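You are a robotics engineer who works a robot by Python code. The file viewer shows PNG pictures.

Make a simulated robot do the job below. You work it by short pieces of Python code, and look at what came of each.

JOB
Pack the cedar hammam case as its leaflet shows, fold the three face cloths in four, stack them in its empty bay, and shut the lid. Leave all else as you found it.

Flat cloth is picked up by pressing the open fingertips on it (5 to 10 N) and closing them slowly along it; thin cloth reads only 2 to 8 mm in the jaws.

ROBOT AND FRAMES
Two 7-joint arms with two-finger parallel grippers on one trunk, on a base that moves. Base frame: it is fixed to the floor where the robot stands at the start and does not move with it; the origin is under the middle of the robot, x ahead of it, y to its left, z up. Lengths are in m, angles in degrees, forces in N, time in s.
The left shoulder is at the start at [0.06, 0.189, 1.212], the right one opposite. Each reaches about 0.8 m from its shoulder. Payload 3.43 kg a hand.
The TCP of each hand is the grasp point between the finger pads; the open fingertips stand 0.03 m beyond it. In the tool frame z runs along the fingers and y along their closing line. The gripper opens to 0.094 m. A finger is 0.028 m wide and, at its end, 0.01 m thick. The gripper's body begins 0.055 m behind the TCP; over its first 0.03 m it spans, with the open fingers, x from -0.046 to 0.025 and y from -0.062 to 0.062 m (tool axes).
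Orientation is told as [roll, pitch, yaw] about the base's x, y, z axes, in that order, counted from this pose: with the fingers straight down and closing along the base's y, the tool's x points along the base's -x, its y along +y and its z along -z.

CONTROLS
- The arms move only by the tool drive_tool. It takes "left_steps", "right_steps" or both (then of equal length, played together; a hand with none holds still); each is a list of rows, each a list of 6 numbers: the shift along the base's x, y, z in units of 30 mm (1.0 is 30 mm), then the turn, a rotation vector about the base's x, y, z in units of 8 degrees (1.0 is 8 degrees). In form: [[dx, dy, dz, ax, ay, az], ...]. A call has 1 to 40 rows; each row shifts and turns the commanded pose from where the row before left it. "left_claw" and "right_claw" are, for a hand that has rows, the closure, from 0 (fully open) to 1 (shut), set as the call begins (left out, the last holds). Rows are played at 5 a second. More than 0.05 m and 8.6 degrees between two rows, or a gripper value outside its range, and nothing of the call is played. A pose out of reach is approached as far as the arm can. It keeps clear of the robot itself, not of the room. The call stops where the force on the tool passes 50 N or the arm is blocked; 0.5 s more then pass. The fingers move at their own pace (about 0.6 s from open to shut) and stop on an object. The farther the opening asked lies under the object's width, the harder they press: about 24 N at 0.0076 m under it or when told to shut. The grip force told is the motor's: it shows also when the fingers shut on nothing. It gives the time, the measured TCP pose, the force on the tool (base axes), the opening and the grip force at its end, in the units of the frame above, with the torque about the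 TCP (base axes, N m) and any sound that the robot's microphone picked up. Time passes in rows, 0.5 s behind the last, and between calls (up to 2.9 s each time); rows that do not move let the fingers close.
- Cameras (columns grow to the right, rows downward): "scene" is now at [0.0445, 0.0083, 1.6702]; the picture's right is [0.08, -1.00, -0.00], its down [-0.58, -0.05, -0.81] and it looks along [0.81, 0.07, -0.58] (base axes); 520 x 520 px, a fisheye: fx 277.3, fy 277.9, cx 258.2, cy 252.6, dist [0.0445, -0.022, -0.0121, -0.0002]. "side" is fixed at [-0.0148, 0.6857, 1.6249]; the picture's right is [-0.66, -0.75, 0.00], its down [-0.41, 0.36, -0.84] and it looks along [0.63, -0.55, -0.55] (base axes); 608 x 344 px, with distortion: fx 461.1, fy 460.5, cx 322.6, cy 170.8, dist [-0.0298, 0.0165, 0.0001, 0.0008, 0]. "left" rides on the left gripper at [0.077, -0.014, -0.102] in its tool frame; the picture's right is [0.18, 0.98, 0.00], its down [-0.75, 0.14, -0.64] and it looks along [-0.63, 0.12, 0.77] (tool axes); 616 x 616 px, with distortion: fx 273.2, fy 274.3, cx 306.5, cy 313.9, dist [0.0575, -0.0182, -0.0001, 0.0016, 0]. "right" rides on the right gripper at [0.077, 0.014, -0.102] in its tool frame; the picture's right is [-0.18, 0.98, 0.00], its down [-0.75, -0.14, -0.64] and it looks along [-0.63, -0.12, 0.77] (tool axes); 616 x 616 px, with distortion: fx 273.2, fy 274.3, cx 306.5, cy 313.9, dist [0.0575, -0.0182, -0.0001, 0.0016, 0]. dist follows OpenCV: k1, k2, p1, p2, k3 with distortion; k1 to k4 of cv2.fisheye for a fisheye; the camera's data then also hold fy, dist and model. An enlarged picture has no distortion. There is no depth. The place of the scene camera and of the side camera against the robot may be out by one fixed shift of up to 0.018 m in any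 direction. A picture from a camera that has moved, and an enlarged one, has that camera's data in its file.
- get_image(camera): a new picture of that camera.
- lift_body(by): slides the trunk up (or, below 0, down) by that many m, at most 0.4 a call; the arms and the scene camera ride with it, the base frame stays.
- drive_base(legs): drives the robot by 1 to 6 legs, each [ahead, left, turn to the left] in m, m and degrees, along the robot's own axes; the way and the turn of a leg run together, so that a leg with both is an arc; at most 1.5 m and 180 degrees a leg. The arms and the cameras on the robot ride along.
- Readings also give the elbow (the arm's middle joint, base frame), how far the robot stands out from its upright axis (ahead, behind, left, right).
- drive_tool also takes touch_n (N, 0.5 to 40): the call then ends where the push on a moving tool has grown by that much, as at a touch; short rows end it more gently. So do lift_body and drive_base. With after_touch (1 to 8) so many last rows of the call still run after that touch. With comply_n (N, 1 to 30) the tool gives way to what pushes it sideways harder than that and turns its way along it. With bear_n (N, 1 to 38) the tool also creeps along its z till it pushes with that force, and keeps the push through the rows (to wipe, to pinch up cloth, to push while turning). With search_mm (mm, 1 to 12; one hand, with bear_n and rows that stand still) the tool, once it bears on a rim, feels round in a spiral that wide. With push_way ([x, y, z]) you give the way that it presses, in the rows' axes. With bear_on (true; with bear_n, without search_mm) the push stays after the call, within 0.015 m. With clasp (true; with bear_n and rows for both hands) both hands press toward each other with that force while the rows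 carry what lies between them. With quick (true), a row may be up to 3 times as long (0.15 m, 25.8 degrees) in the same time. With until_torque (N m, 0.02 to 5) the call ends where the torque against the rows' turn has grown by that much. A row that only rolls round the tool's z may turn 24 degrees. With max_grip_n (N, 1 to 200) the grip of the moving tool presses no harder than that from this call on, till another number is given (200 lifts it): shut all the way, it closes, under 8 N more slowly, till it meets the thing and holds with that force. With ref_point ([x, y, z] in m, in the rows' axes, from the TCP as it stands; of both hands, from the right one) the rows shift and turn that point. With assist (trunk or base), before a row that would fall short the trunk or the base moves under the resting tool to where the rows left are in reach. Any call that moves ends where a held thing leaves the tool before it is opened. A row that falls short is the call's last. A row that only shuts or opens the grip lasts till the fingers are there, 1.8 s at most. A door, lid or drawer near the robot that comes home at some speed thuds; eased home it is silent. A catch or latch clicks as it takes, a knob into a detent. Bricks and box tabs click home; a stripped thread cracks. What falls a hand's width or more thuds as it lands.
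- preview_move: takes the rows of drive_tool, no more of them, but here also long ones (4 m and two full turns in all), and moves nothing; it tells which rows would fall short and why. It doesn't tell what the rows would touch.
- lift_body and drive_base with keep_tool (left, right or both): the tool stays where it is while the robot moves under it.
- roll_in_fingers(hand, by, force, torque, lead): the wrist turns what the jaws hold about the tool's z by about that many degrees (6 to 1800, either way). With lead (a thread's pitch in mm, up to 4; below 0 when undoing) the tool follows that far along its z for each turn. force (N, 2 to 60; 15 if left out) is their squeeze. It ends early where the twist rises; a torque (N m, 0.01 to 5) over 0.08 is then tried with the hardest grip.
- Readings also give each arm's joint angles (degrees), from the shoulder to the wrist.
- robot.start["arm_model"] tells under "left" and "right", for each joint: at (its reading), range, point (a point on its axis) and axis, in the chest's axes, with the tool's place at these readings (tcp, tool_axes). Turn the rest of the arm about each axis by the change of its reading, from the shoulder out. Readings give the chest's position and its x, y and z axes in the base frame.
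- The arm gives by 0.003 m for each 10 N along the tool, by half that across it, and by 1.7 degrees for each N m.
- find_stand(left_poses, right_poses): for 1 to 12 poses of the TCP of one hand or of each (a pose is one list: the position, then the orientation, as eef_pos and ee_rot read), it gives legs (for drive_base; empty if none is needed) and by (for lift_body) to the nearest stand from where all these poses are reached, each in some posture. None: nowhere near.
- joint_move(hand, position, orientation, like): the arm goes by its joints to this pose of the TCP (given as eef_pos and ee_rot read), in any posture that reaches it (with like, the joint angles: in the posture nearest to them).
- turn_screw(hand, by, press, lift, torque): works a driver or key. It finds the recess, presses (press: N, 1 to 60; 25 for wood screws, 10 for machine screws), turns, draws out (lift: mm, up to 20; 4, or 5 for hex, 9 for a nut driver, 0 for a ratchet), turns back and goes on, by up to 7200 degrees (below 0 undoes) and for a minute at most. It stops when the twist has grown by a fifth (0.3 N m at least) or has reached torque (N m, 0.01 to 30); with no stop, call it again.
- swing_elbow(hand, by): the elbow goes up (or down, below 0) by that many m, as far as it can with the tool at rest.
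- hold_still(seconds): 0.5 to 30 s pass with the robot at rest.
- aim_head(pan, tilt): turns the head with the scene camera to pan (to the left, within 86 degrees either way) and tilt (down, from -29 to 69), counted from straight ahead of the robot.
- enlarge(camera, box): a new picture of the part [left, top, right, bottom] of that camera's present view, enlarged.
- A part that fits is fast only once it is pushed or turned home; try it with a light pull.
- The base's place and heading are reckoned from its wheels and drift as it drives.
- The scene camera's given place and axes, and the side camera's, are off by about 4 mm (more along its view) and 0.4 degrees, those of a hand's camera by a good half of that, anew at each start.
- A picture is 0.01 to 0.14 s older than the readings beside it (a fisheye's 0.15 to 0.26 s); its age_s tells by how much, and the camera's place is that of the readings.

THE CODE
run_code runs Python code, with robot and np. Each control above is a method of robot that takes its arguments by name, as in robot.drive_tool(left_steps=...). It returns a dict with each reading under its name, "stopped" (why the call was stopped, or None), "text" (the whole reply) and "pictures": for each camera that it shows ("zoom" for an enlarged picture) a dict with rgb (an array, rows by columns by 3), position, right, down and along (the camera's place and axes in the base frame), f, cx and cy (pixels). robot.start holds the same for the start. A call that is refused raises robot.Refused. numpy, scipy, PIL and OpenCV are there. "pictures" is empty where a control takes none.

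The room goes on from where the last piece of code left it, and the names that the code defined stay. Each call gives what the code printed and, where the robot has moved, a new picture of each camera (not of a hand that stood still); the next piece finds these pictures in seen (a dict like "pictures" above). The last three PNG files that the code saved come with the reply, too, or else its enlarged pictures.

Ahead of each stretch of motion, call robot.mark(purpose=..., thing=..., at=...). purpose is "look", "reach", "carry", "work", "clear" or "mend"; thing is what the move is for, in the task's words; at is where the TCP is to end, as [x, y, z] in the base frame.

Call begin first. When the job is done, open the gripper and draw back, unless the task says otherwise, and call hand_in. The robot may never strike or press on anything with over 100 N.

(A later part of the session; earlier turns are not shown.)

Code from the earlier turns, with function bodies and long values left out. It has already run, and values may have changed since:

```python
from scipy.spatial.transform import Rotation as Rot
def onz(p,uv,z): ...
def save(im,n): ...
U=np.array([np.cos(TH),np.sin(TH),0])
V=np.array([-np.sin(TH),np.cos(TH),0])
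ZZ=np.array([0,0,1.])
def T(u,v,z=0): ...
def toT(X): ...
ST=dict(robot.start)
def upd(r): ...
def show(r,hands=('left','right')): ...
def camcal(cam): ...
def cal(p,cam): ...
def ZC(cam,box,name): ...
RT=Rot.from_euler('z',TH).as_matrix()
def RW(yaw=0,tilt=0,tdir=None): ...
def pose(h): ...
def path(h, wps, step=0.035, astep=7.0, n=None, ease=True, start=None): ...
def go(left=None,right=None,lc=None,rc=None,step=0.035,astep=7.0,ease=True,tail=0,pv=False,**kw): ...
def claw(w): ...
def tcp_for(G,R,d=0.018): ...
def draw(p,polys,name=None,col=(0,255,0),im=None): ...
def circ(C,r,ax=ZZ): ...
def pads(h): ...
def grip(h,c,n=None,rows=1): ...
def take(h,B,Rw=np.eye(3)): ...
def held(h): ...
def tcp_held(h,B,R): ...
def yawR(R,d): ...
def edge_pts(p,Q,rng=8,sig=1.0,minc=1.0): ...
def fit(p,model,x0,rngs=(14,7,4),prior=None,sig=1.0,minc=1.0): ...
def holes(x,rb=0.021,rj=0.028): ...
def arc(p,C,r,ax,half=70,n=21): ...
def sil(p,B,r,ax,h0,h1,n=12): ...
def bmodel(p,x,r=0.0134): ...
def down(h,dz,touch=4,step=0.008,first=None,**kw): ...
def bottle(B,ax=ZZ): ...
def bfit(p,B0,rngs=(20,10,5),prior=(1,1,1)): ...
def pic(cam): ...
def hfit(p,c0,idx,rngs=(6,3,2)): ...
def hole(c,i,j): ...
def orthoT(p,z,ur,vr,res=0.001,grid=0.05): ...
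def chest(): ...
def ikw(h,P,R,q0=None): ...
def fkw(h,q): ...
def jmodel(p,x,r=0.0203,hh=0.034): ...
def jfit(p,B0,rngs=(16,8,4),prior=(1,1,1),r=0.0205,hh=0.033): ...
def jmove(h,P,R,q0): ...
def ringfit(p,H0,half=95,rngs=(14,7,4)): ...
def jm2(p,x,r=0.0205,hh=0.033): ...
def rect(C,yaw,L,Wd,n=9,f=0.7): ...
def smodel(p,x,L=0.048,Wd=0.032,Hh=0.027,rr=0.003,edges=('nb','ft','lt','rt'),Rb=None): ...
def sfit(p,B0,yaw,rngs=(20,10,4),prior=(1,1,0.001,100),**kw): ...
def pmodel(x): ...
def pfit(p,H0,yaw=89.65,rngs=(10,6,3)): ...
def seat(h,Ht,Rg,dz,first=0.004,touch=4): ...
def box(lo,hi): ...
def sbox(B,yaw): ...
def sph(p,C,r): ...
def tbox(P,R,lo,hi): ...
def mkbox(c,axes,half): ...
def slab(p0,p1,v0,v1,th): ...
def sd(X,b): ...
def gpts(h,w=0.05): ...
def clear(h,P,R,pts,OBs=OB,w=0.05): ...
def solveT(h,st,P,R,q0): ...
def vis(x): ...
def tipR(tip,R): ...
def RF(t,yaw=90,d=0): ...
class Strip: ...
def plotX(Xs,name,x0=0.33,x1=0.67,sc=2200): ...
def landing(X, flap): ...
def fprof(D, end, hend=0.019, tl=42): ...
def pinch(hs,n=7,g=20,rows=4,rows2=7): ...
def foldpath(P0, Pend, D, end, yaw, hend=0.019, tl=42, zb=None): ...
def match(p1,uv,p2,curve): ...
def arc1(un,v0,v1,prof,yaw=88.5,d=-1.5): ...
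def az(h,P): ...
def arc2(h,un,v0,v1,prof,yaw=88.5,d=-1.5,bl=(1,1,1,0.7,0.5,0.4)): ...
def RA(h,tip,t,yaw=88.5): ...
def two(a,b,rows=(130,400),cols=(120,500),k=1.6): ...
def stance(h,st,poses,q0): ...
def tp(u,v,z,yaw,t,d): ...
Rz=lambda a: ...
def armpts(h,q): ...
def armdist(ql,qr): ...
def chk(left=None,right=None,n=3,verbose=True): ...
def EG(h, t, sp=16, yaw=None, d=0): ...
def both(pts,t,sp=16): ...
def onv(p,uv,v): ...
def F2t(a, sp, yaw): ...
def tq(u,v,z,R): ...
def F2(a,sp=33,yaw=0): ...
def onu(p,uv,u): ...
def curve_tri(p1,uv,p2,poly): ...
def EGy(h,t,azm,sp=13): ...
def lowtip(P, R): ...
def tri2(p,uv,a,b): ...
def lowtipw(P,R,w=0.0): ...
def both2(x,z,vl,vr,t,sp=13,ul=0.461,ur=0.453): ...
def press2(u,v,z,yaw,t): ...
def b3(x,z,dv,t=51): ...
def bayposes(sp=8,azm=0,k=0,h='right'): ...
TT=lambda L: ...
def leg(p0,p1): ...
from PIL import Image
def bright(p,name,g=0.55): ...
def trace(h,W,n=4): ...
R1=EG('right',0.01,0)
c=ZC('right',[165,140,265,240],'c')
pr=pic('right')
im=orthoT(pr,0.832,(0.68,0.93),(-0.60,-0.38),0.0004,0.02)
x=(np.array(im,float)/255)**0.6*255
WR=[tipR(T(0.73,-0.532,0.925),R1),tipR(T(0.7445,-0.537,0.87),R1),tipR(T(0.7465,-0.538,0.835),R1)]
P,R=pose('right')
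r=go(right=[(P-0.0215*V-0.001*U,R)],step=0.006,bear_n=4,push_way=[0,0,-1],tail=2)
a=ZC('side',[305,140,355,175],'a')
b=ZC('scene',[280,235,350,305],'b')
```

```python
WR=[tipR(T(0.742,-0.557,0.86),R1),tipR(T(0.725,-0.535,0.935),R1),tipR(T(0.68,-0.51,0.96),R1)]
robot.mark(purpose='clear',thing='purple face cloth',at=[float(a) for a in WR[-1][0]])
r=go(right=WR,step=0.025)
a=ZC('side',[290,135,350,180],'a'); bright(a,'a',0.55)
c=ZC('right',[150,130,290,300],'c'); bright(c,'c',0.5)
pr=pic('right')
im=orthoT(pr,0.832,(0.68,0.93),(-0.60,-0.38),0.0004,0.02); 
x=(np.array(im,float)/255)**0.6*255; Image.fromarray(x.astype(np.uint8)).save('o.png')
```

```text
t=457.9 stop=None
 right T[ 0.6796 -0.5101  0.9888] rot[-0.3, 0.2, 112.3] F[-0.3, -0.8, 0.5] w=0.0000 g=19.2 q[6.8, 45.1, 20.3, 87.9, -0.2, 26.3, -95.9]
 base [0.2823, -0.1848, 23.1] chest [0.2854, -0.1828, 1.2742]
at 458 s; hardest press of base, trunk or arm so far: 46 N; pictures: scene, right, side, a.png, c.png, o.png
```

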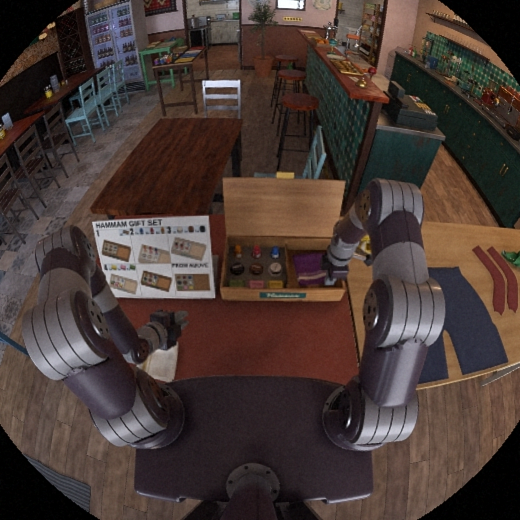

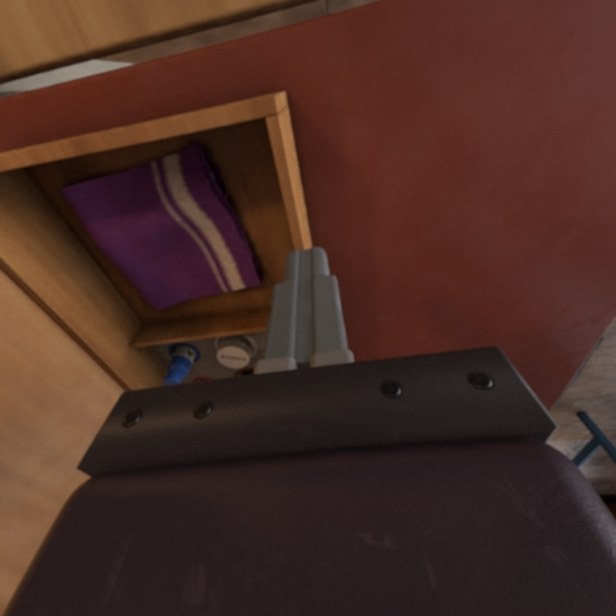

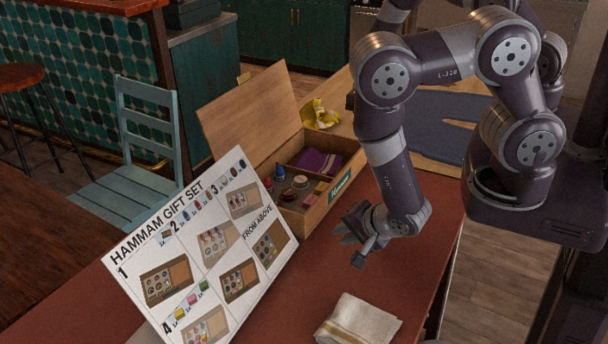

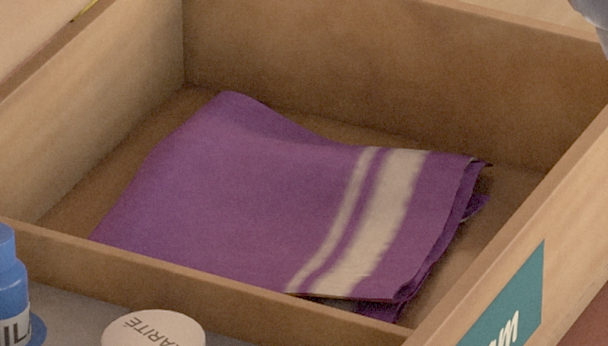

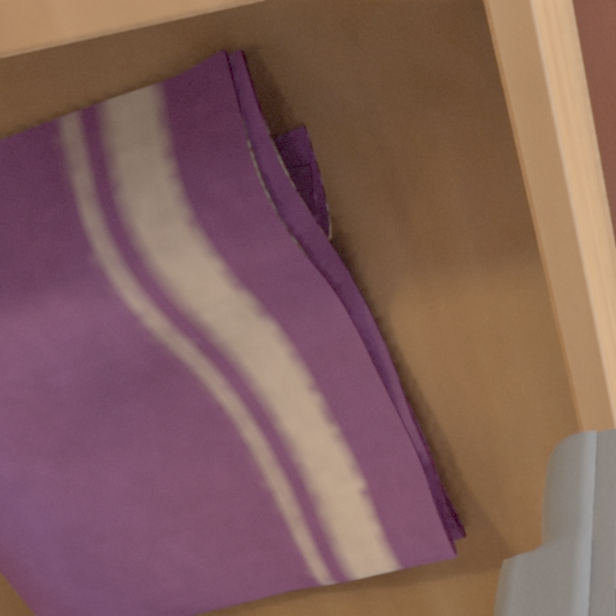

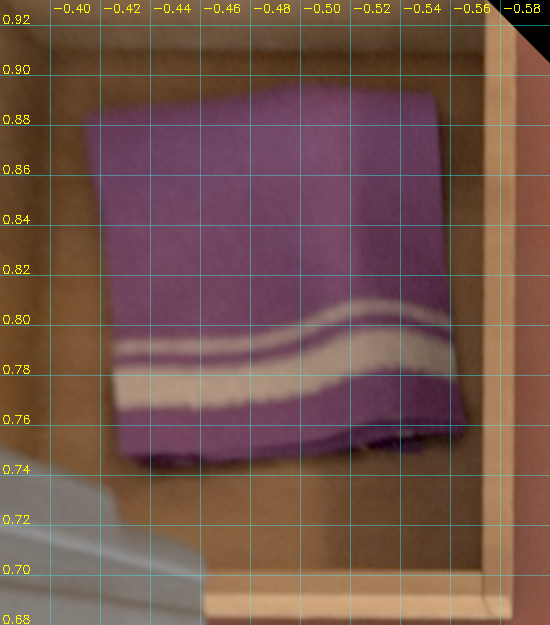

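```python
def bay2(h,v,k,sp=13):
    return [tipR(T(0.72,v,1.07),EG(h,42,sp)),tipR(T(0.84,v,1.04),EG(h,40,sp)),tipR(T(0.868,v,0.945+k),EG(h,38,sp)),tipR(T(0.83,v,0.90+k),EG(h,35,sp)),tipR(T(0.785,v,0.857+k),EG(h,28,sp))]
qL=ST['left_joint angles']; qR=[10,22,37,106,-33,-39,-69]
for st in [(0.17,-0.30,-15,1.22),(0.19,-0.28,-12,1.22),(0.19,-0.28,0,1.27),(0.17,-0.31,-25,1.27)]:
    print(st); stance('right',st,TT(bay2('right',-0.47,0.012)),qR); stance('left',st,TT(bay2('left',-0.51,0.024)),qL)
```

```text
(0.17, -0.3, -15, 1.22)
right [-11.  30.  14. 104. -62. -18. -32.] 0.0011 elbow [ 0.39 -0.51  1.45] wrist [ 0.57 -0.52  1.24]
right [ -12.   59.   -4.   75. -124.  -18.   33.] 0.0023 elbow [ 0.46 -0.51  1.36] wrist [ 0.69 -0.52  1.22]
right [ -12.   77.   -7.   58. -133.  -20.   43.] 0.0004 elbow [ 0.49 -0.51  1.28] wrist [ 0.73 -0.52  1.14]
right [ -12.   72.    4.   62. -118.  -17.   27.] 0.0006 elbow [ 0.49 -0.51  1.28] wrist [ 0.7  -0.52  1.1 ]
right [ -12.   72.    5.   67. -120.  -17.   28.] 0.0001 elbow [ 0.49 -0.51  1.27] wrist [ 0.68 -0.52  1.07]
left [-33.  14.  63.  50. -58.  23.   2.] 0.0017 elbow [ 0.41 -0.28  1.38] wrist [ 0.57 -0.46  1.24]
left [-23.  46.  34.  40. -32.  23. -31.] 0.0008 elbow [ 0.49 -0.3   1.32] wrist [ 0.69 -0.46  1.22]
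left [-21.  66.  23.  31. -25.  23. -39.] 0.0003 elbow [ 0.52 -0.31  1.25] wrist [ 0.73 -0.46  1.15]
left [-22.  62.  32.  33. -29.  19. -32.] 0.0002 elbow [ 0.51 -0.31  1.25] wrist [ 0.7  -0.46  1.11]
left [-24.  63.  33.  38. -21.  18. -36.] 0.0001 elbow [ 0.51 -0.32  1.24] wrist [ 0.68 -0.46  1.08]
(0.19, -0.28, -12, 1.22)
right [ -5.  25.  18. 108. -59. -21. -38.] 0.0008 elbow [ 0.41 -0.5   1.46] wrist [ 0.57 -0.52  1.24]
right [  -7.   53.   -1.   84. -107.  -17.   13.] 0.0019 elbow [ 0.48 -0.5   1.39] wrist [ 0.69 -0.52  1.22]
right [  -7.   70.   -4.   70. -113.  -17.   20.] 0.0003 elbow [ 0.52 -0.5   1.31] wrist [ 0.73 -0.52  1.14]
right [ -7.  65.   9.  70. -97. -16.   3.] 0.0007 elbow [ 0.51 -0.51  1.3 ] wrist [ 0.7  -0.52  1.1 ]
right [  -6.   66.   10.   74. -100.  -16.    5.] 0.0001 elbow [ 0.51 -0.51  1.29] wrist [ 0.68 -0.52  1.07]
left [ -39.   41.    7.   91.   95.  -22. -147.] 0.0029 elbow [ 0.44 -0.3   1.42] wrist [ 0.57 -0.46  1.24]
left [ -29.   66.  -12.   77.  111.  -16. -170.] 13.2116 elbow [ 0.51 -0.3   1.35] wrist [ 0.68 -0.45  1.2 ]
left [ -27.   78.  -12.   66.  110.  -13. -170.] 18.5268 elbow [ 0.53 -0.3   1.29] wrist [ 0.71 -0.45  1.13]
left [ -29.   80.  -12.   69.  113.  -13. -170.] 9.9673 elbow [ 0.53 -0.31  1.28] wrist [ 0.69 -0.45  1.1 ]
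left [ -30.   81.  -12.   73.  117.  -10. -170.] 11.1626 elbow [ 0.52 -0.32  1.27] wrist [ 0.66 -0.45  1.08]
(0.19, -0.28, 0, 1.27)
right [ 10.  22.  31. 109. -43. -29. -58.] 0.0002 elbow [ 0.45 -0.5   1.49] wrist [ 0.57 -0.52  1.24]
right [  7.  49.  10.  89. -70. -19. -26.] 0.0011 elbow [ 0.52 -0.5   1.43] wrist [ 0.69 -0.52  1.22]
right [  6.  67.   6.  75. -76. -17. -20.] 0.0003 elbow [ 0.55 -0.5   1.35] wrist [ 0.73 -0.52  1.14]
right [  7.  65.  15.  75. -65. -19. -33.] 0.0004 elbow [ 0.55 -0.51  1.33] wrist [ 0.7  -0.52  1.1 ]
right [  7.  68.  15.  77. -68. -18. -30.] 0.0001 elbow [ 0.56 -0.51  1.31] wrist [ 0.68 -0.52  1.07]
left [ -49.   53.    5.   81.   95.  -20. -149.] 0.0032 elbow [ 0.43 -0.3   1.42] wrist [ 0.57 -0.46  1.24]
left [ -40.   78.  -12.   62.  110.  -15. -170.] 22.6226 elbow [ 0.49 -0.29  1.34] wrist [ 0.67 -0.44  1.2 ]
left [ -38.   92.  -12.   48.  109.  -13. -170.] 35.7724 elbow [ 0.5  -0.29  1.26] wrist [ 0.69 -0.43  1.13]
left [ -40.   94.  -12.   50.  112.  -13. -170.] 27.1925 elbow [ 0.5  -0.3   1.25] wrist [ 0.67 -0.44  1.09]
left [ -41.   95.  -12.   55.  116.  -11. -170.] 27.4523 elbow [ 0.49 -0.3   1.24] wrist [ 0.65 -0.44  1.07]
(0.17, -0.31, -25, 1.27)
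right [-23.  40.  15.  93. -56. -18. -37.] 0.001 elbow [ 0.4  -0.52  1.45] wrist [ 0.57 -0.52  1.24]
right [ -23.   73.   -6.   59. -134.  -20.   44.] 0.0026 elbow [ 0.45 -0.52  1.35] wrist [ 0.69 -0.52  1.22]
right [ -23.  103.  -12.   20. -155.  -34.   67.] 3.6454 elbow [ 0.46 -0.51  1.2 ] wrist [ 0.72 -0.52  1.14]
right [ -23.   90.    3.   33. -143.  -24.   54.] 0.0006 elbow [ 0.46 -0.52  1.23] wrist [ 0.7  -0.52  1.1 ]
right [ -23.   87.    7.   39. -143.  -23.   53.] 0.0001 elbow [ 0.46 -0.52  1.23] wrist [ 0.68 -0.52  1.07]
left [ -23.   35.   19.   99.   58.  -23. -110.] 0.0017 elbow [ 0.46 -0.34  1.47] wrist [ 0.57 -0.46  1.24]
left [ -12.   59.   -0.   82.   83.  -11. -145.] 0.0018 elbow [ 0.54 -0.34  1.4 ] wrist [ 0.69 -0.46  1.22]
left [ -10.   75.   -6.   70.   97.   -9. -160.] 0.0012 elbow [ 0.56 -0.34  1.33] wrist [ 0.73 -0.46  1.15]
left [ -12.   68.   15.   62.   82.   -9. -142.] 0.0011 elbow [ 0.55 -0.35  1.31] wrist [ 0.7  -0.46  1.11]
left [ -13.   71.   14.   65.   86.   -6. -143.] 0.0002 elbow [ 0.55 -0.36  1.3 ] wrist [ 0.68 -0.46  1.08]
at 458 s; hardest press of base, trunk or arm so far: 46 N; pictures: none, as the robot has not moved
```

```python
Pt,Rt_=tipR(T(0.66,-0.37,0.965),EG('right',44,13))
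qt,e=ikw('right',Pt,Rt_,[0,30,45,100,-10,-45,-80]); qa=np.array(ST['right_joint angles']); print(qt,e)
for f in np.linspace(0,1,7):
    q=qa+(qt-qa)*f; P,R,_=fkw('right',q)
    X=toT(P)+gpts('right',0.0)[:,:3]@(RT.T@R).T
    print(np.round(toT(P+0.03*R[:,2]),3),np.round(X[:,2].min(),3),armdist(ST['left_joint angles'],q))
st=(-0.13,0.08,0,1.274)
stance('right',st,TT([lowtipw(T(0.46,0.06,0.83),EG('right',44,13)),lowtipw(T(0.38,0.06,0.83),EG('right',44,13)),tipR(T(0.30,0.07,0.82),EG('right',64,13)),tipR(T(0.35,0.07,0.84),EG('right',64,13))]),qt)
```

```text
[ -9.002   30.1371  50.7948 105.1288  -7.8089 -51.557  -78.0449] 6.004946743312397e-05
[ 0.68 -0.51  0.96] 0.978 (0.378, np.int64(0), np.int64(0))
[ 0.686 -0.492  0.946] 0.962 (0.378, np.int64(0), np.int64(0))
[ 0.689 -0.471  0.938] 0.951 (0.378, np.int64(0), np.int64(0))
[ 0.689 -0.447  0.936] 0.947 (0.378, np.int64(0), np.int64(0))
[ 0.684 -0.422  0.94 ] 0.947 (0.378, np.int64(0), np.int64(0))
[ 0.675 -0.396  0.95 ] 0.953 (0.377, np.int64(0), np.int64(0))
[ 0.66  -0.37   0.965] 0.964 (0.366, np.int64(5), np.int64(5))
right [-17.  72.  30.  64.  -2. -32. -76.] 0.0003 elbow [ 0.21 -0.02  1.25] wrist [0.31 0.01 1.  ]
right [-21.  64.  40.  76.   3. -46. -77.] 0.0001 elbow [ 0.2  -0.    1.27] wrist [0.23 0.01 1.  ]
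right [-37.  76.  51.  71.  21. -82. -77.] 0.0002 elbow [0.14 0.05 1.19] wrist [0.09 0.02 0.92]
right [-30.  72.  48.  72.  15. -76. -80.] 0.0001 elbow [0.16 0.03 1.21] wrist [0.14 0.02 0.94]
at 458 s; hardest press of base, trunk or arm so far: 46 N; pictures: none, as the robot has not moved
```

```python
robot.mark(purpose='reach',thing='cream face cloth',at=[float(a) for a in lowtipw(T(0.46,0.06,0.83),EG('right',44,13))[0]])
Pt,Rt_=tipR(T(0.66,-0.37,0.975),EG('right',44,13))
r=jmove('right',Pt,Rt_,qt)
def here():
    x,y,hd=ST['robot x, y, heading']; return toT([x,y,0])[:2]
def legto(p1,p0=None):
    a=np.radians(ST['robot x, y, heading'][2]); p0=here() if p0 is None else p0
    d=T(*p1)[:2]-T(*p0)[:2]; return [float(d[0]*np.cos(a)+d[1]*np.sin(a)),float(-d[0]*np.sin(a)+d[1]*np.cos(a)),0]
r=upd(robot.drive_base(legs=[legto((-0.13,0.08))])); show(r); print(here())
```

```text
ik [ -9.0019  28.1678  50.2215 106.7246  -7.9136 -50.6191 -77.8784] 1.030778993293885e-05
t=459.8 stop=None
 right T[ 0.64   -0.3768  0.9955] rot[-44.7, -9.3, 121.1] F[-0.3, -0.6, -0.1] w=0.0000 g=18.6 q[-9.0, 29.3, 48.5, 108.0, -7.6, -51.3, -78.0]
 base [0.2823, -0.1848, 23.1] chest [0.285, -0.1825, 1.2742]
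t=463.1 stop=None
 left T[0.2223 0.3019 0.9805] rot[46.1, -11.3, -80.2] F[-0.9, 0.3, 1.0] w=0.0170 g=0.0 q[30.8, 26.3, 62.1, 111.8, -42.9, -60.7, -93.2]
 right T[ 0.3239 -0.0198  0.996 ] rot[-44.7, -9.3, 120.6] F[-0.5, -0.7, -0.2] w=0.0000 g=19.3 q[-9.1, 29.3, 48.5, 108.1, -7.6, -51.3, -77.9]
 base [-0.1461, 0.0338, 22.4] chest [-0.1433, 0.0333, 1.274]
[-0.1225  0.0865]
at 463 s; hardest press of base, trunk or arm so far: 46 N; pictures: scene, right, left, side
```

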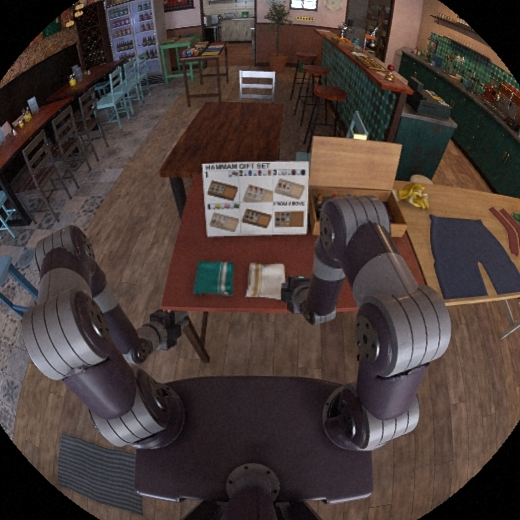

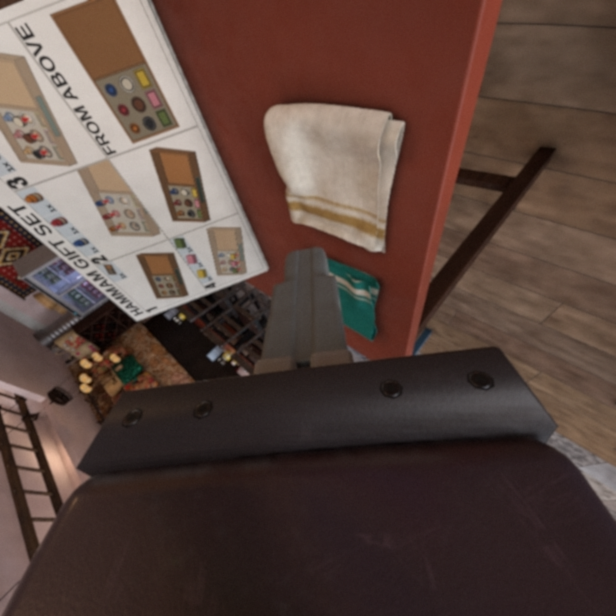

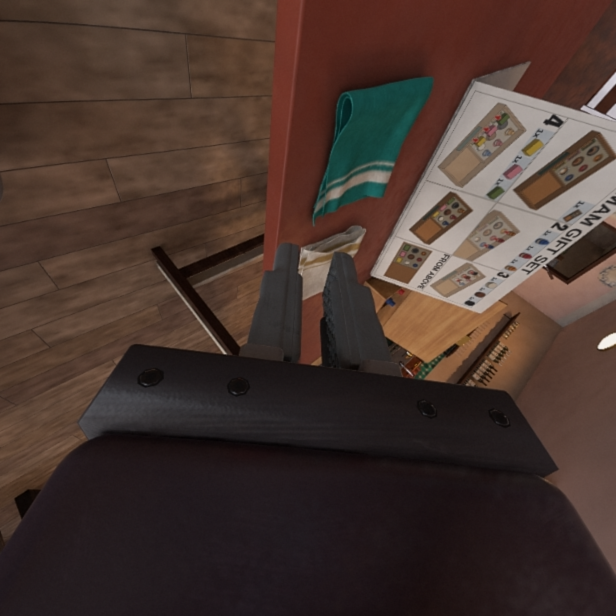

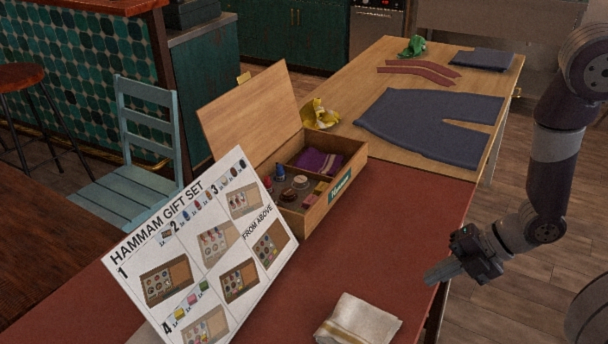

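```python
pr=pic('right'); ps=pic('scene')
im=orthoT(pr,0.826,(0.30,0.60),(-0.08,0.22),0.0005,0.02); save(im,'o')
im=orthoT(ps,0.826,(0.30,0.60),(-0.08,0.36),0.0006,0.02); save(im,'o2')
c=ZC('right',[250,90,430,270],'c')
print([np.round(toT(x),3) for x in onz(pr,[[481,5],[455,140],[430,260]],0.820)])
```

```text
[array([ 0.339, -0.079,  0.82 ]), array([ 0.337, -0.014,  0.82 ]), array([0.334, 0.1  , 0.82 ])]
at 463 s; hardest press of base, trunk or arm so far: 46 N; pictures: o.png, o2.png, c.png
```

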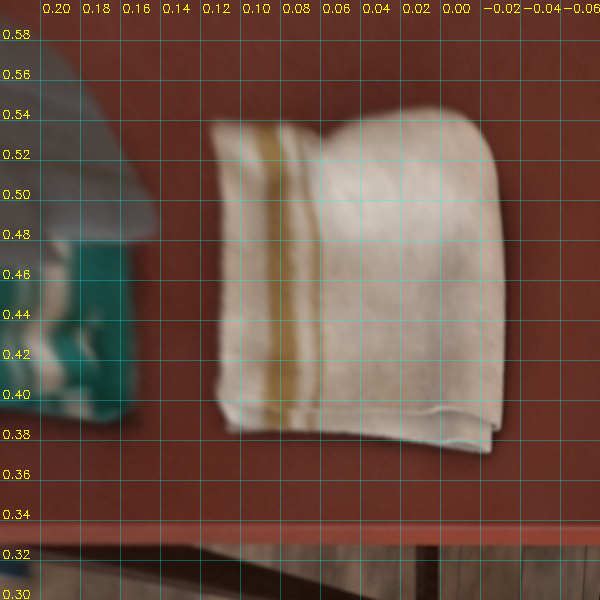

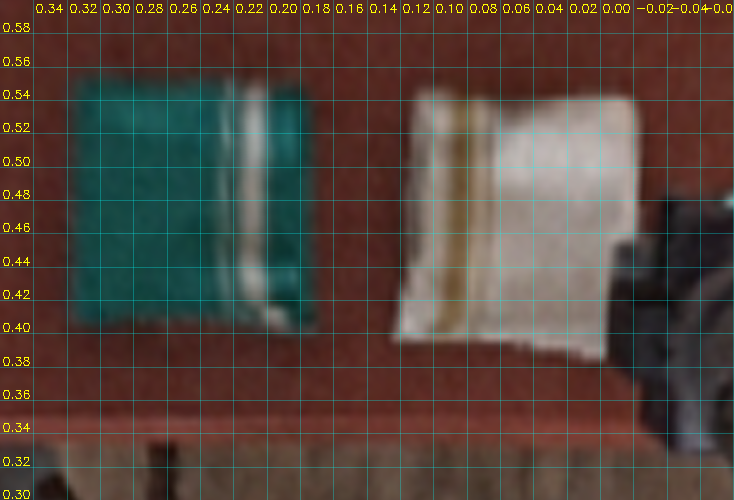

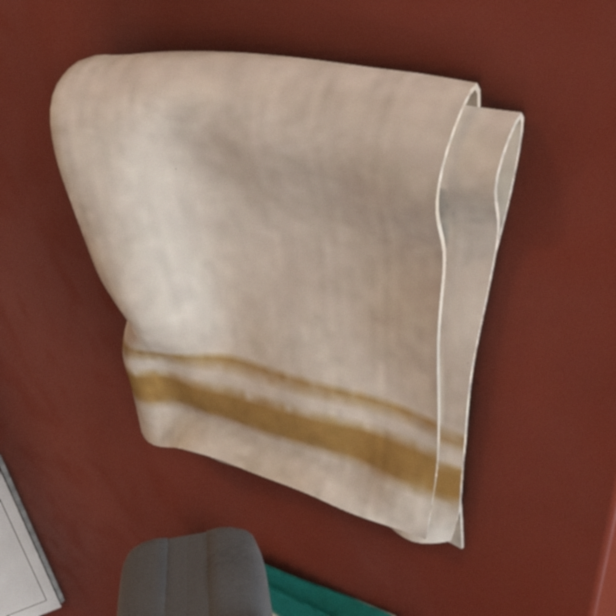

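```python
c=ZC('right',[350,180,420,260],'c')
d=ZC('left',[285,210,375,300],'d')
b=ZC('scene',[235,255,295,310],'b')
```

```text
at 463 s; hardest press of base, trunk or arm so far: 46 N; pictures: c.png, d.png, b.png
```

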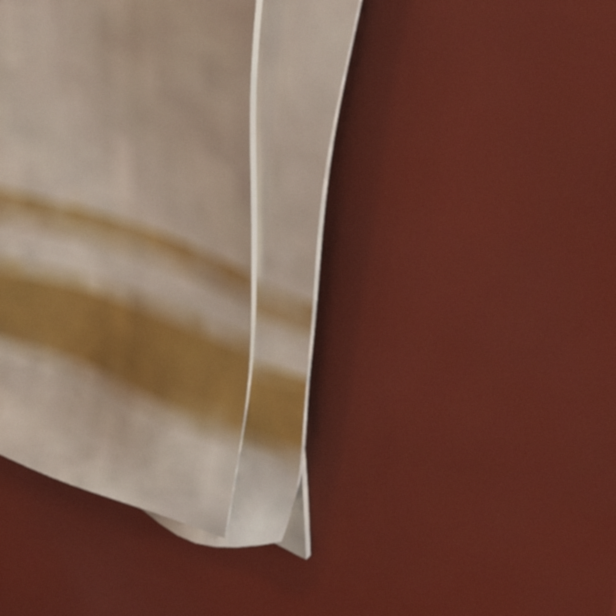

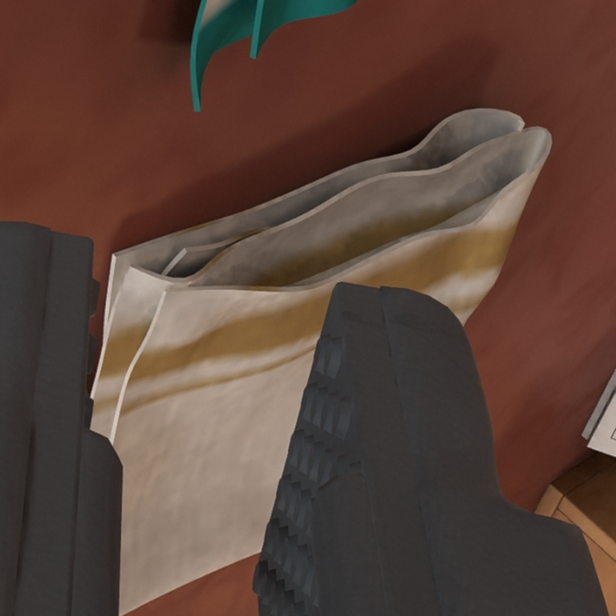

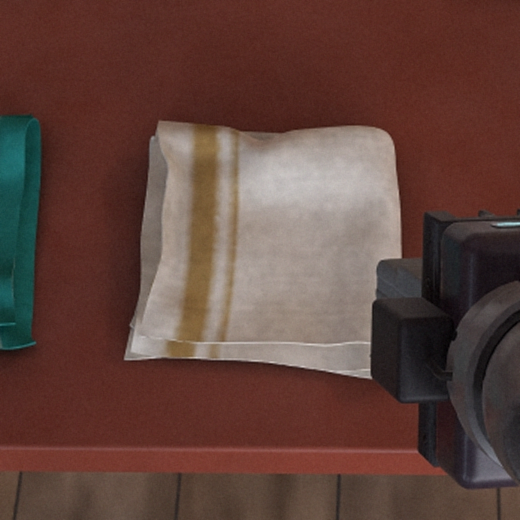

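```python
Rd=EG('right',45,13); w=0.05
WR=[lowtipw(T(0.425,0.035,0.885),Rd,w),lowtipw(T(0.44,0.045,0.836),Rd,w)]
chk(None,WR,verbose=True) if False else None
cur=pose('left'); chk([cur]*len(WR),WR); go(right=WR,pv=True)
robot.mark(purpose='reach',thing='cream face cloth',at=[float(a) for a in WR[-1][0]])
r=go(right=WR,rc=claw(w),step=0.028)
r=upd(robot.drive_tool(right_steps=[[0]*6]*6,bear_n=5,push_way=[0,0,-1])); show(r,['right'])
```

```text
d 0.354 [31, 26, 62, 112, -43, -61, -93] 0.0 [-14, 53, 38, 81, -5, -38, -76] 0.0
d 0.348 [31, 26, 62, 112, -43, -61, -93] 0.0 [-15, 65, 35, 70, -4, -37, -76] 0.0
min arm distance 0.348
7 every row is in reach
t=465.1 stop=None
 right T[0.4436 0.0382 0.8799] rot[-45.5, -9.1, 121.2] F[-0.5, -1.2, 0.2] w=0.0503 g=0.1 q[-14.8, 63.9, 35.9, 70.1, -3.4, -36.3, -76.5]
 base [-0.1461, 0.0338, 22.4] chest [-0.142, 0.0332, 1.2739]
t=466.6 stop=None
 right T[0.4433 0.0384 0.8707] rot[-45.6, -9.1, 121.2] F[-0.3, -0.6, 4.3] w=0.0496 g=0.0 q[-14.9, 65.9, 35.6, 68.5, -3.4, -36.5, -76.5]
 base [-0.1461, 0.0338, 22.4] chest [-0.1428, 0.0332, 1.2742]
  ! left_mean force: [-0.7, 0.17, 0.74]
  ! right_mean force: [-0.27, -0.78, 0.87]
at 467 s; hardest press of base, trunk or arm so far: 46 N; pictures: scene, right, side
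```

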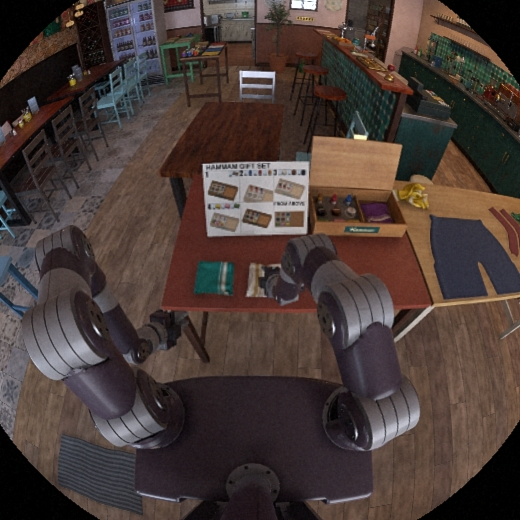

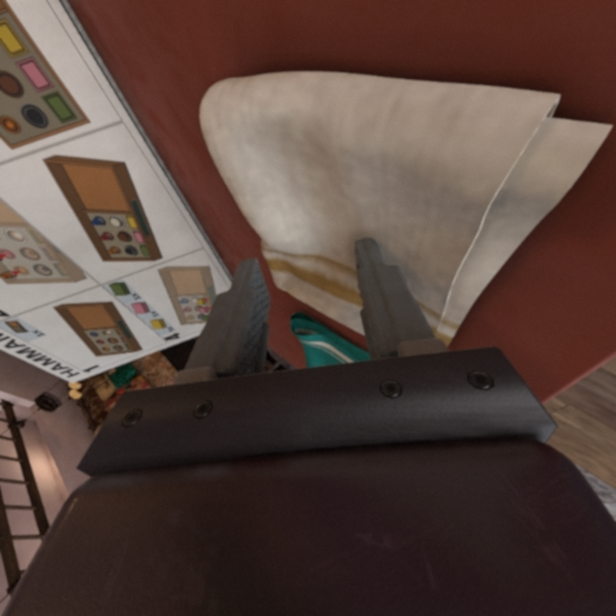

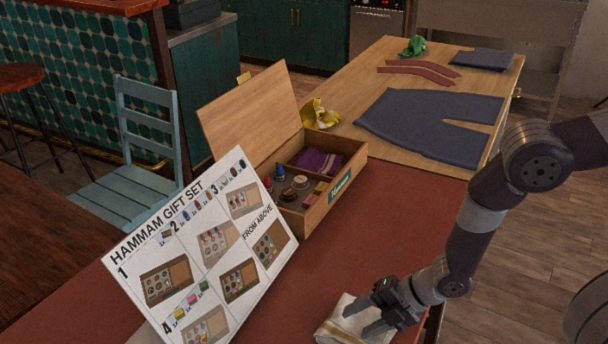

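```python
P,R=pose('right')
robot.mark(purpose='work',thing='cream face cloth',at=[float(a) for a in P-0.077*U])
r=go(right=[(P-0.077*U,R)],step=0.013,bear_n=5,push_way=[0,0,-1])
pr=pic('right'); im=orthoT(pr,0.826,(0.27,0.52),(-0.08,0.17),0.0005,0.02); save(im,'o')
d=ZC('left',[240,190,380,330],'d')
```

```text
t=468.4 stop=None
 right T[0.3673 0.0384 0.8704] rot[-46.0, -9.1, 121.6] F[0.7, -0.5, 4.6] w=0.0493 g=0.2 q[-18.5, 59.0, 45.1, 79.2, 0.6, -50.1, -77.4]
 base [-0.1461, 0.0338, 22.4] chest [-0.1426, 0.0332, 1.2741]
at 468 s; hardest press of base, trunk or arm so far: 46 N; pictures: scene, right, side, o.png, d.png
```

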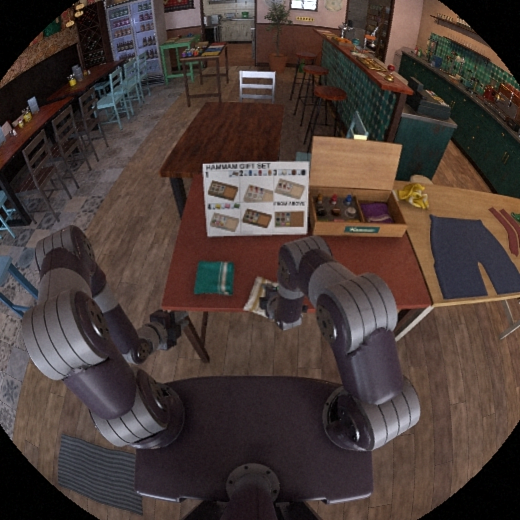

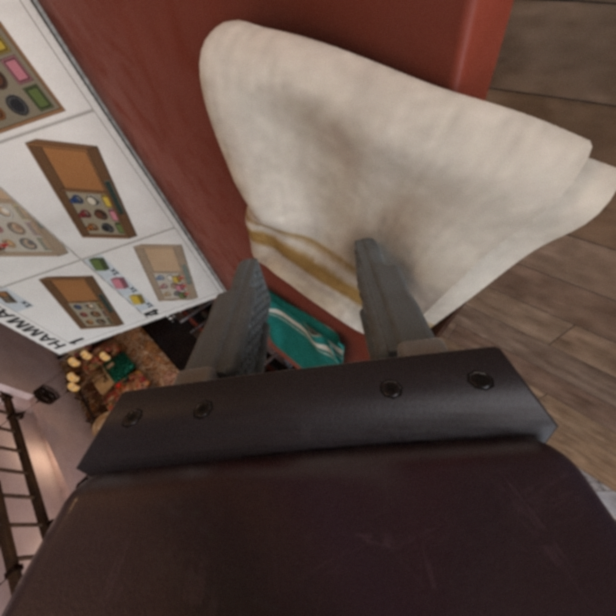

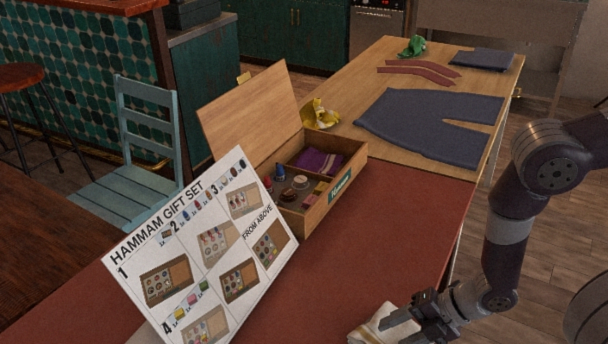

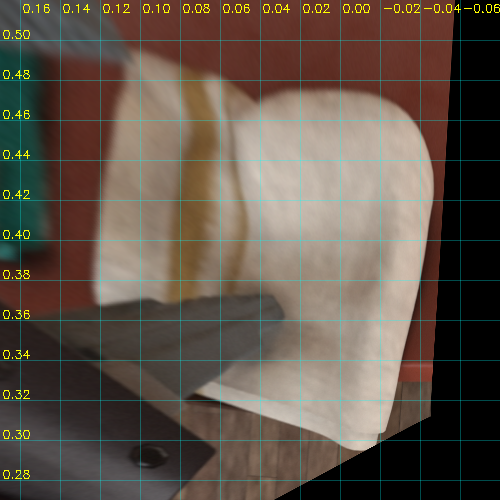

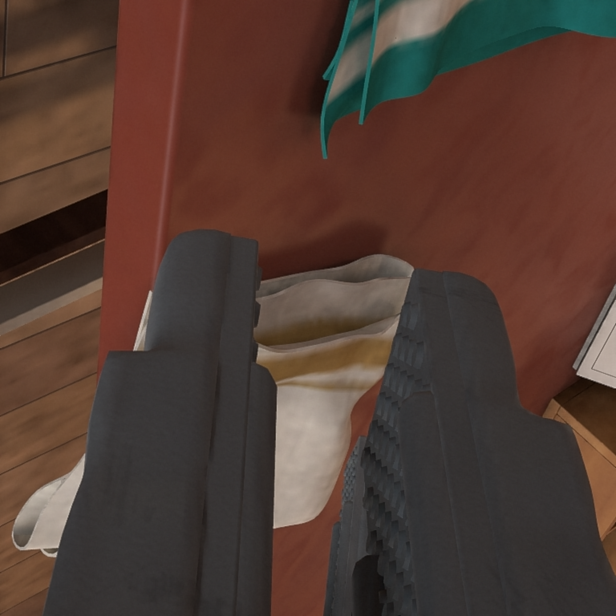

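```python
b=ZC('scene',[230,265,300,335],'b')
im=orthoT(b,0.826,(0.27,0.52),(-0.08,0.17),0.0005,0.02); save(im,'o')
P,R=pose('right'); y=R[:,1]*(1 if R[2,1]<0 else -1); FT=P+0.029*R[:,2]+(0.008+0.025)*y; print(toT(FT))
```

```text
[0.3642 0.0449 0.8271]
at 468 s; hardest press of base, trunk or arm so far: 46 N; pictures: b.png, o.png
```

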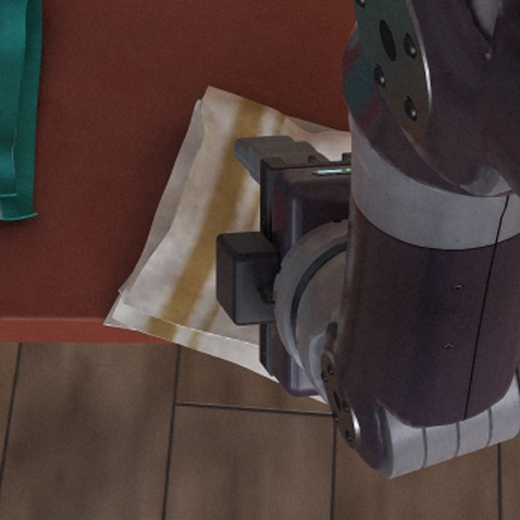

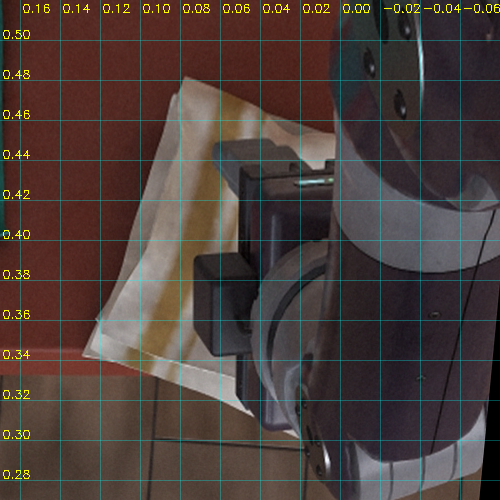

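```python
def turn_about(P,R,C,deg,shift=np.zeros(3)):
    M=Rot.from_euler('z',deg,degrees=True).as_matrix(); return (C+M@(P-C)+shift,M@R)
WR=[turn_about(P,R,FT,8,-0.011*V),turn_about(P,R,FT,16,-0.022*V)]
robot.mark(purpose='work',thing='cream face cloth',at=[float(a) for a in WR[-1][0]])
r=go(right=WR,step=0.008,astep=3,bear_n=6,push_way=[0,0,-1])
b=ZC('scene',[230,265,300,335],'b')
im=orthoT(b,0.826,(0.27,0.52),(-0.08,0.17),0.0005,0.02); save(im,'o')
```

```text
t=470.1 stop=None
 right T[0.3678 0.018  0.8703] rot[-46.0, -9.3, 137.3] F[-1.2, 0.9, 6.1] w=0.0493 g=0.0 q[-7.1, 59.7, 44.0, 78.8, -25.6, -49.1, -78.7]
 base [-0.1461, 0.0338, 22.4] chest [-0.1429, 0.0329, 1.2741]
at 470 s; hardest press of base, trunk or arm so far: 46 N; pictures: scene, right, side, b.png, o.png
```

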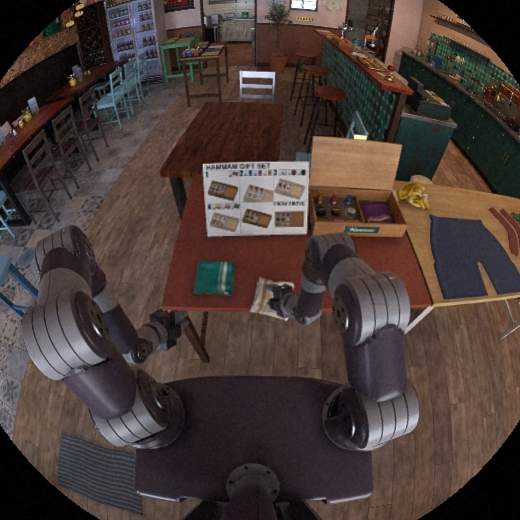

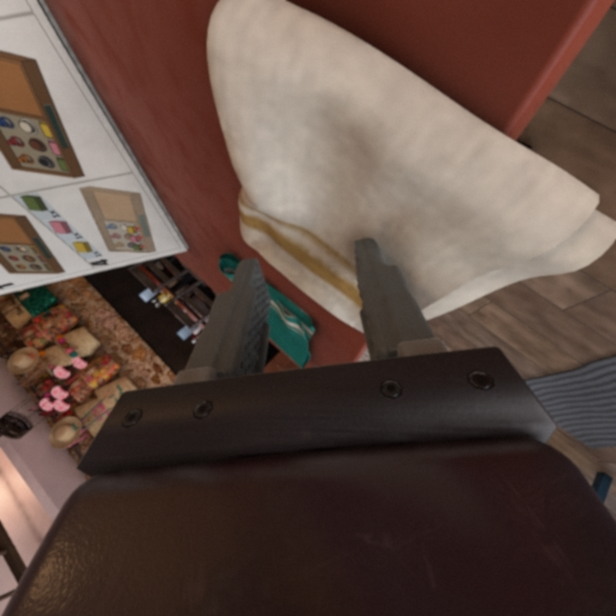

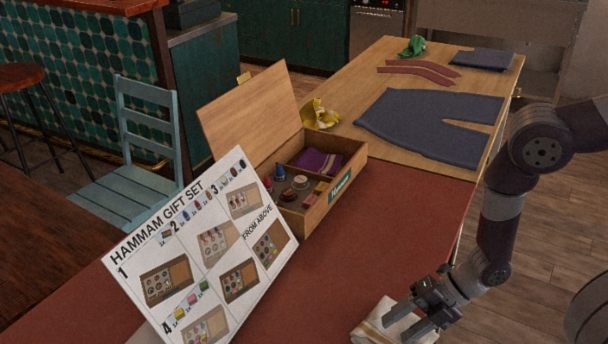

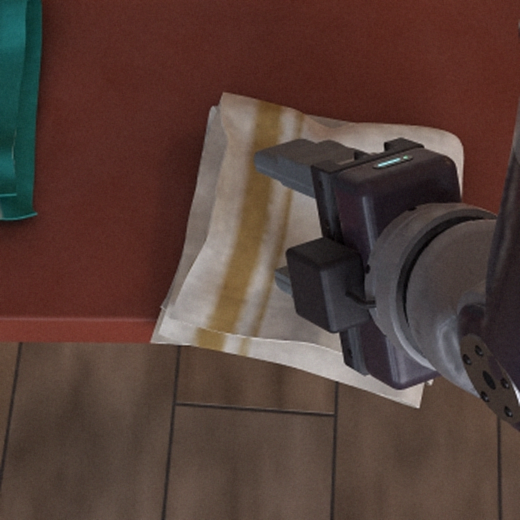

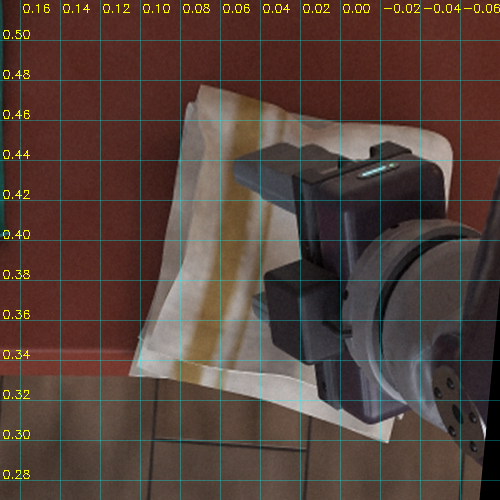

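```python
P,R=pose('right'); y=R[:,1]*(1 if R[2,1]<0 else -1); FT=P+0.029*R[:,2]+(0.008+0.025)*y
WR=[turn_about(P,R,FT,8,-0.036*V-0.001*U)]
robot.mark(purpose='work',thing='cream face cloth',at=[float(a) for a in WR[-1][0]])
r=go(right=WR,step=0.008,astep=3,bear_n=6,push_way=[0,0,-1])
b=ZC('scene',[235,265,305,335],'b')
im=orthoT(b,0.826,(0.27,0.52),(-0.10,0.15),0.0005,0.02); save(im,'o')
```

```text
t=471.7 stop=None
 right T[ 0.3676 -0.018   0.8701] rot[-46.0, -9.2, 145.2] F[-1.3, 0.7, 6.1] w=0.0493 g=0.1 q[2.6, 61.1, 41.7, 78.3, -43.4, -47.6, -78.3]
 base [-0.1461, 0.0338, 22.4] chest [-0.1427, 0.0328, 1.2741]
at 472 s; hardest press of base, trunk or arm so far: 46 N; pictures: scene, right, side, b.png, o.png
```

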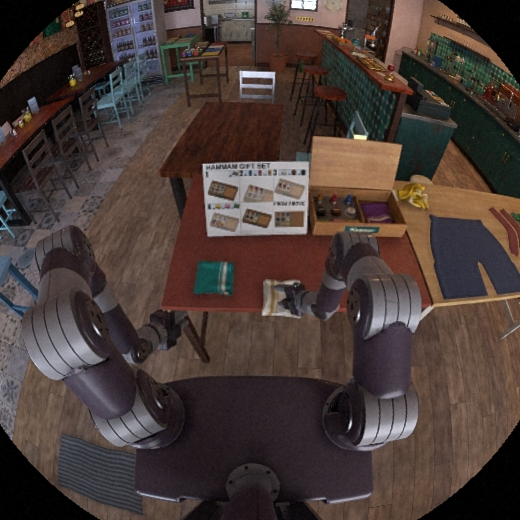

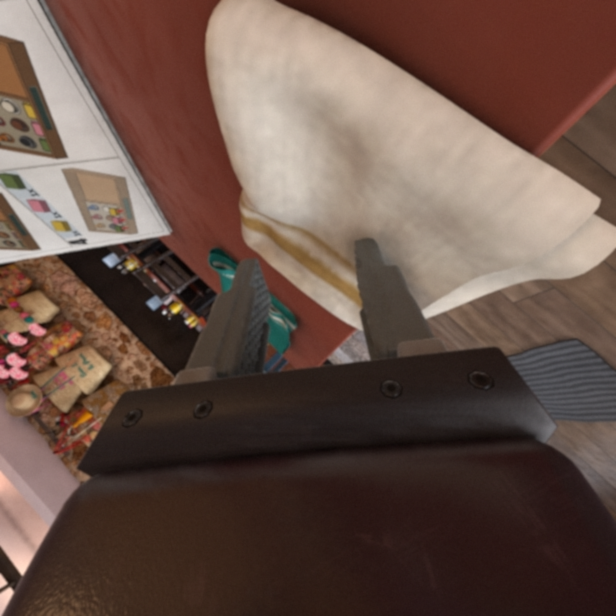

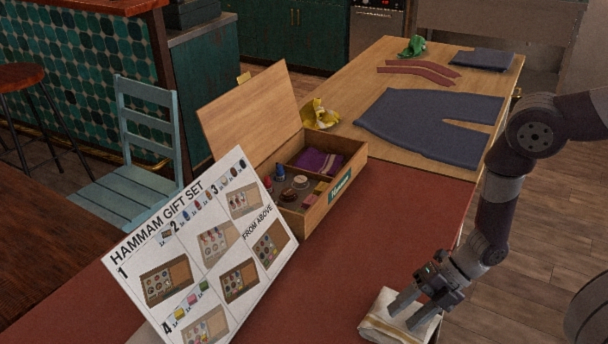

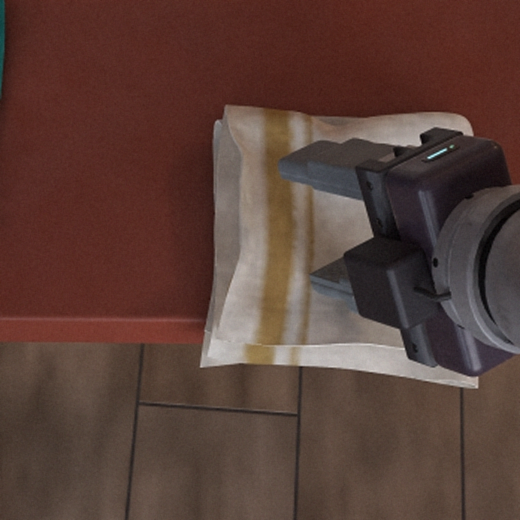

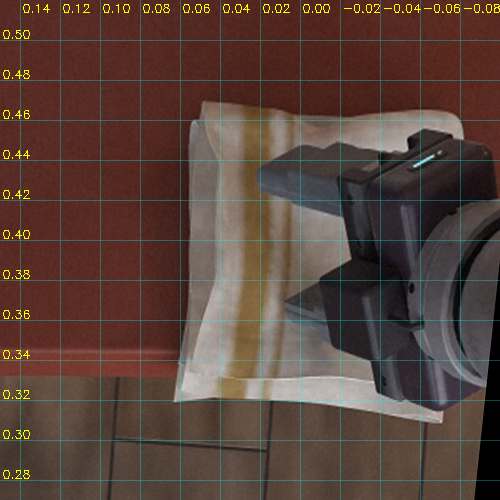

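```python
P,R=pose('right'); print(toT(P+0.03*R[:,2]))
GR2=EG('right',64,13)
WR=[(P+0.022*ZZ-0.006*U,R),tipR(T(0.325,0.005,0.888),EGy('right',54,12,13)),tipR(T(0.288,0.016,0.862),EGy('right',61,3,13)),tipR(T(0.293,0.018,0.825),GR2)]
cur=pose('left'); chk([cur]*len(WR),WR); go(right=WR,pv=True)
robot.mark(purpose='reach',thing='cream face cloth',at=[float(a) for a in tipR(T(0.3435,0.02,0.842),GR2)[0]])
r=go(right=WR,rc=claw(0.06),step=0.022,astep=6)
c=ZC('right',[170,40,470,340],'c')
b=ZC('scene',[245,270,315,340],'b')
```

```text
[ 0.3839 -0.0035  0.8495]
d 0.378 [31, 26, 62, 112, -43, -61, -93] 0.0 [3, 56, 43, 83, -43, -48, -79] 0.0
d 0.366 [31, 26, 62, 112, -43, -61, -93] 0.0 [-5, 52, 56, 90, -20, -72, -88] 0.0
d 0.348 [31, 26, 62, 112, -43, -61, -93] 0.0 [-21, 62, 62, 82, 3, -88, -82] 0.0
d 0.329 [31, 26, 62, 112, -43, -61, -93] 0.0 [-25, 74, 60, 72, 10, -89, -79] 0.0
min arm distance 0.329
7 every row is in reach
t=474.0 stop=None
 right T[0.2669 0.0111 0.8358] rot[-64.2, -5.5, 124.0] F[-0.6, -0.7, 0.2] w=0.0602 g=0.1 q[-24.9, 73.1, 60.7, 70.6, 9.6, -88.4, -79.5]
 base [-0.1461, 0.0338, 22.4] chest [-0.1428, 0.0332, 1.2741]
at 474 s; hardest press of base, trunk or arm so far: 46 N; pictures: scene, right, side, c.png, b.png
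```

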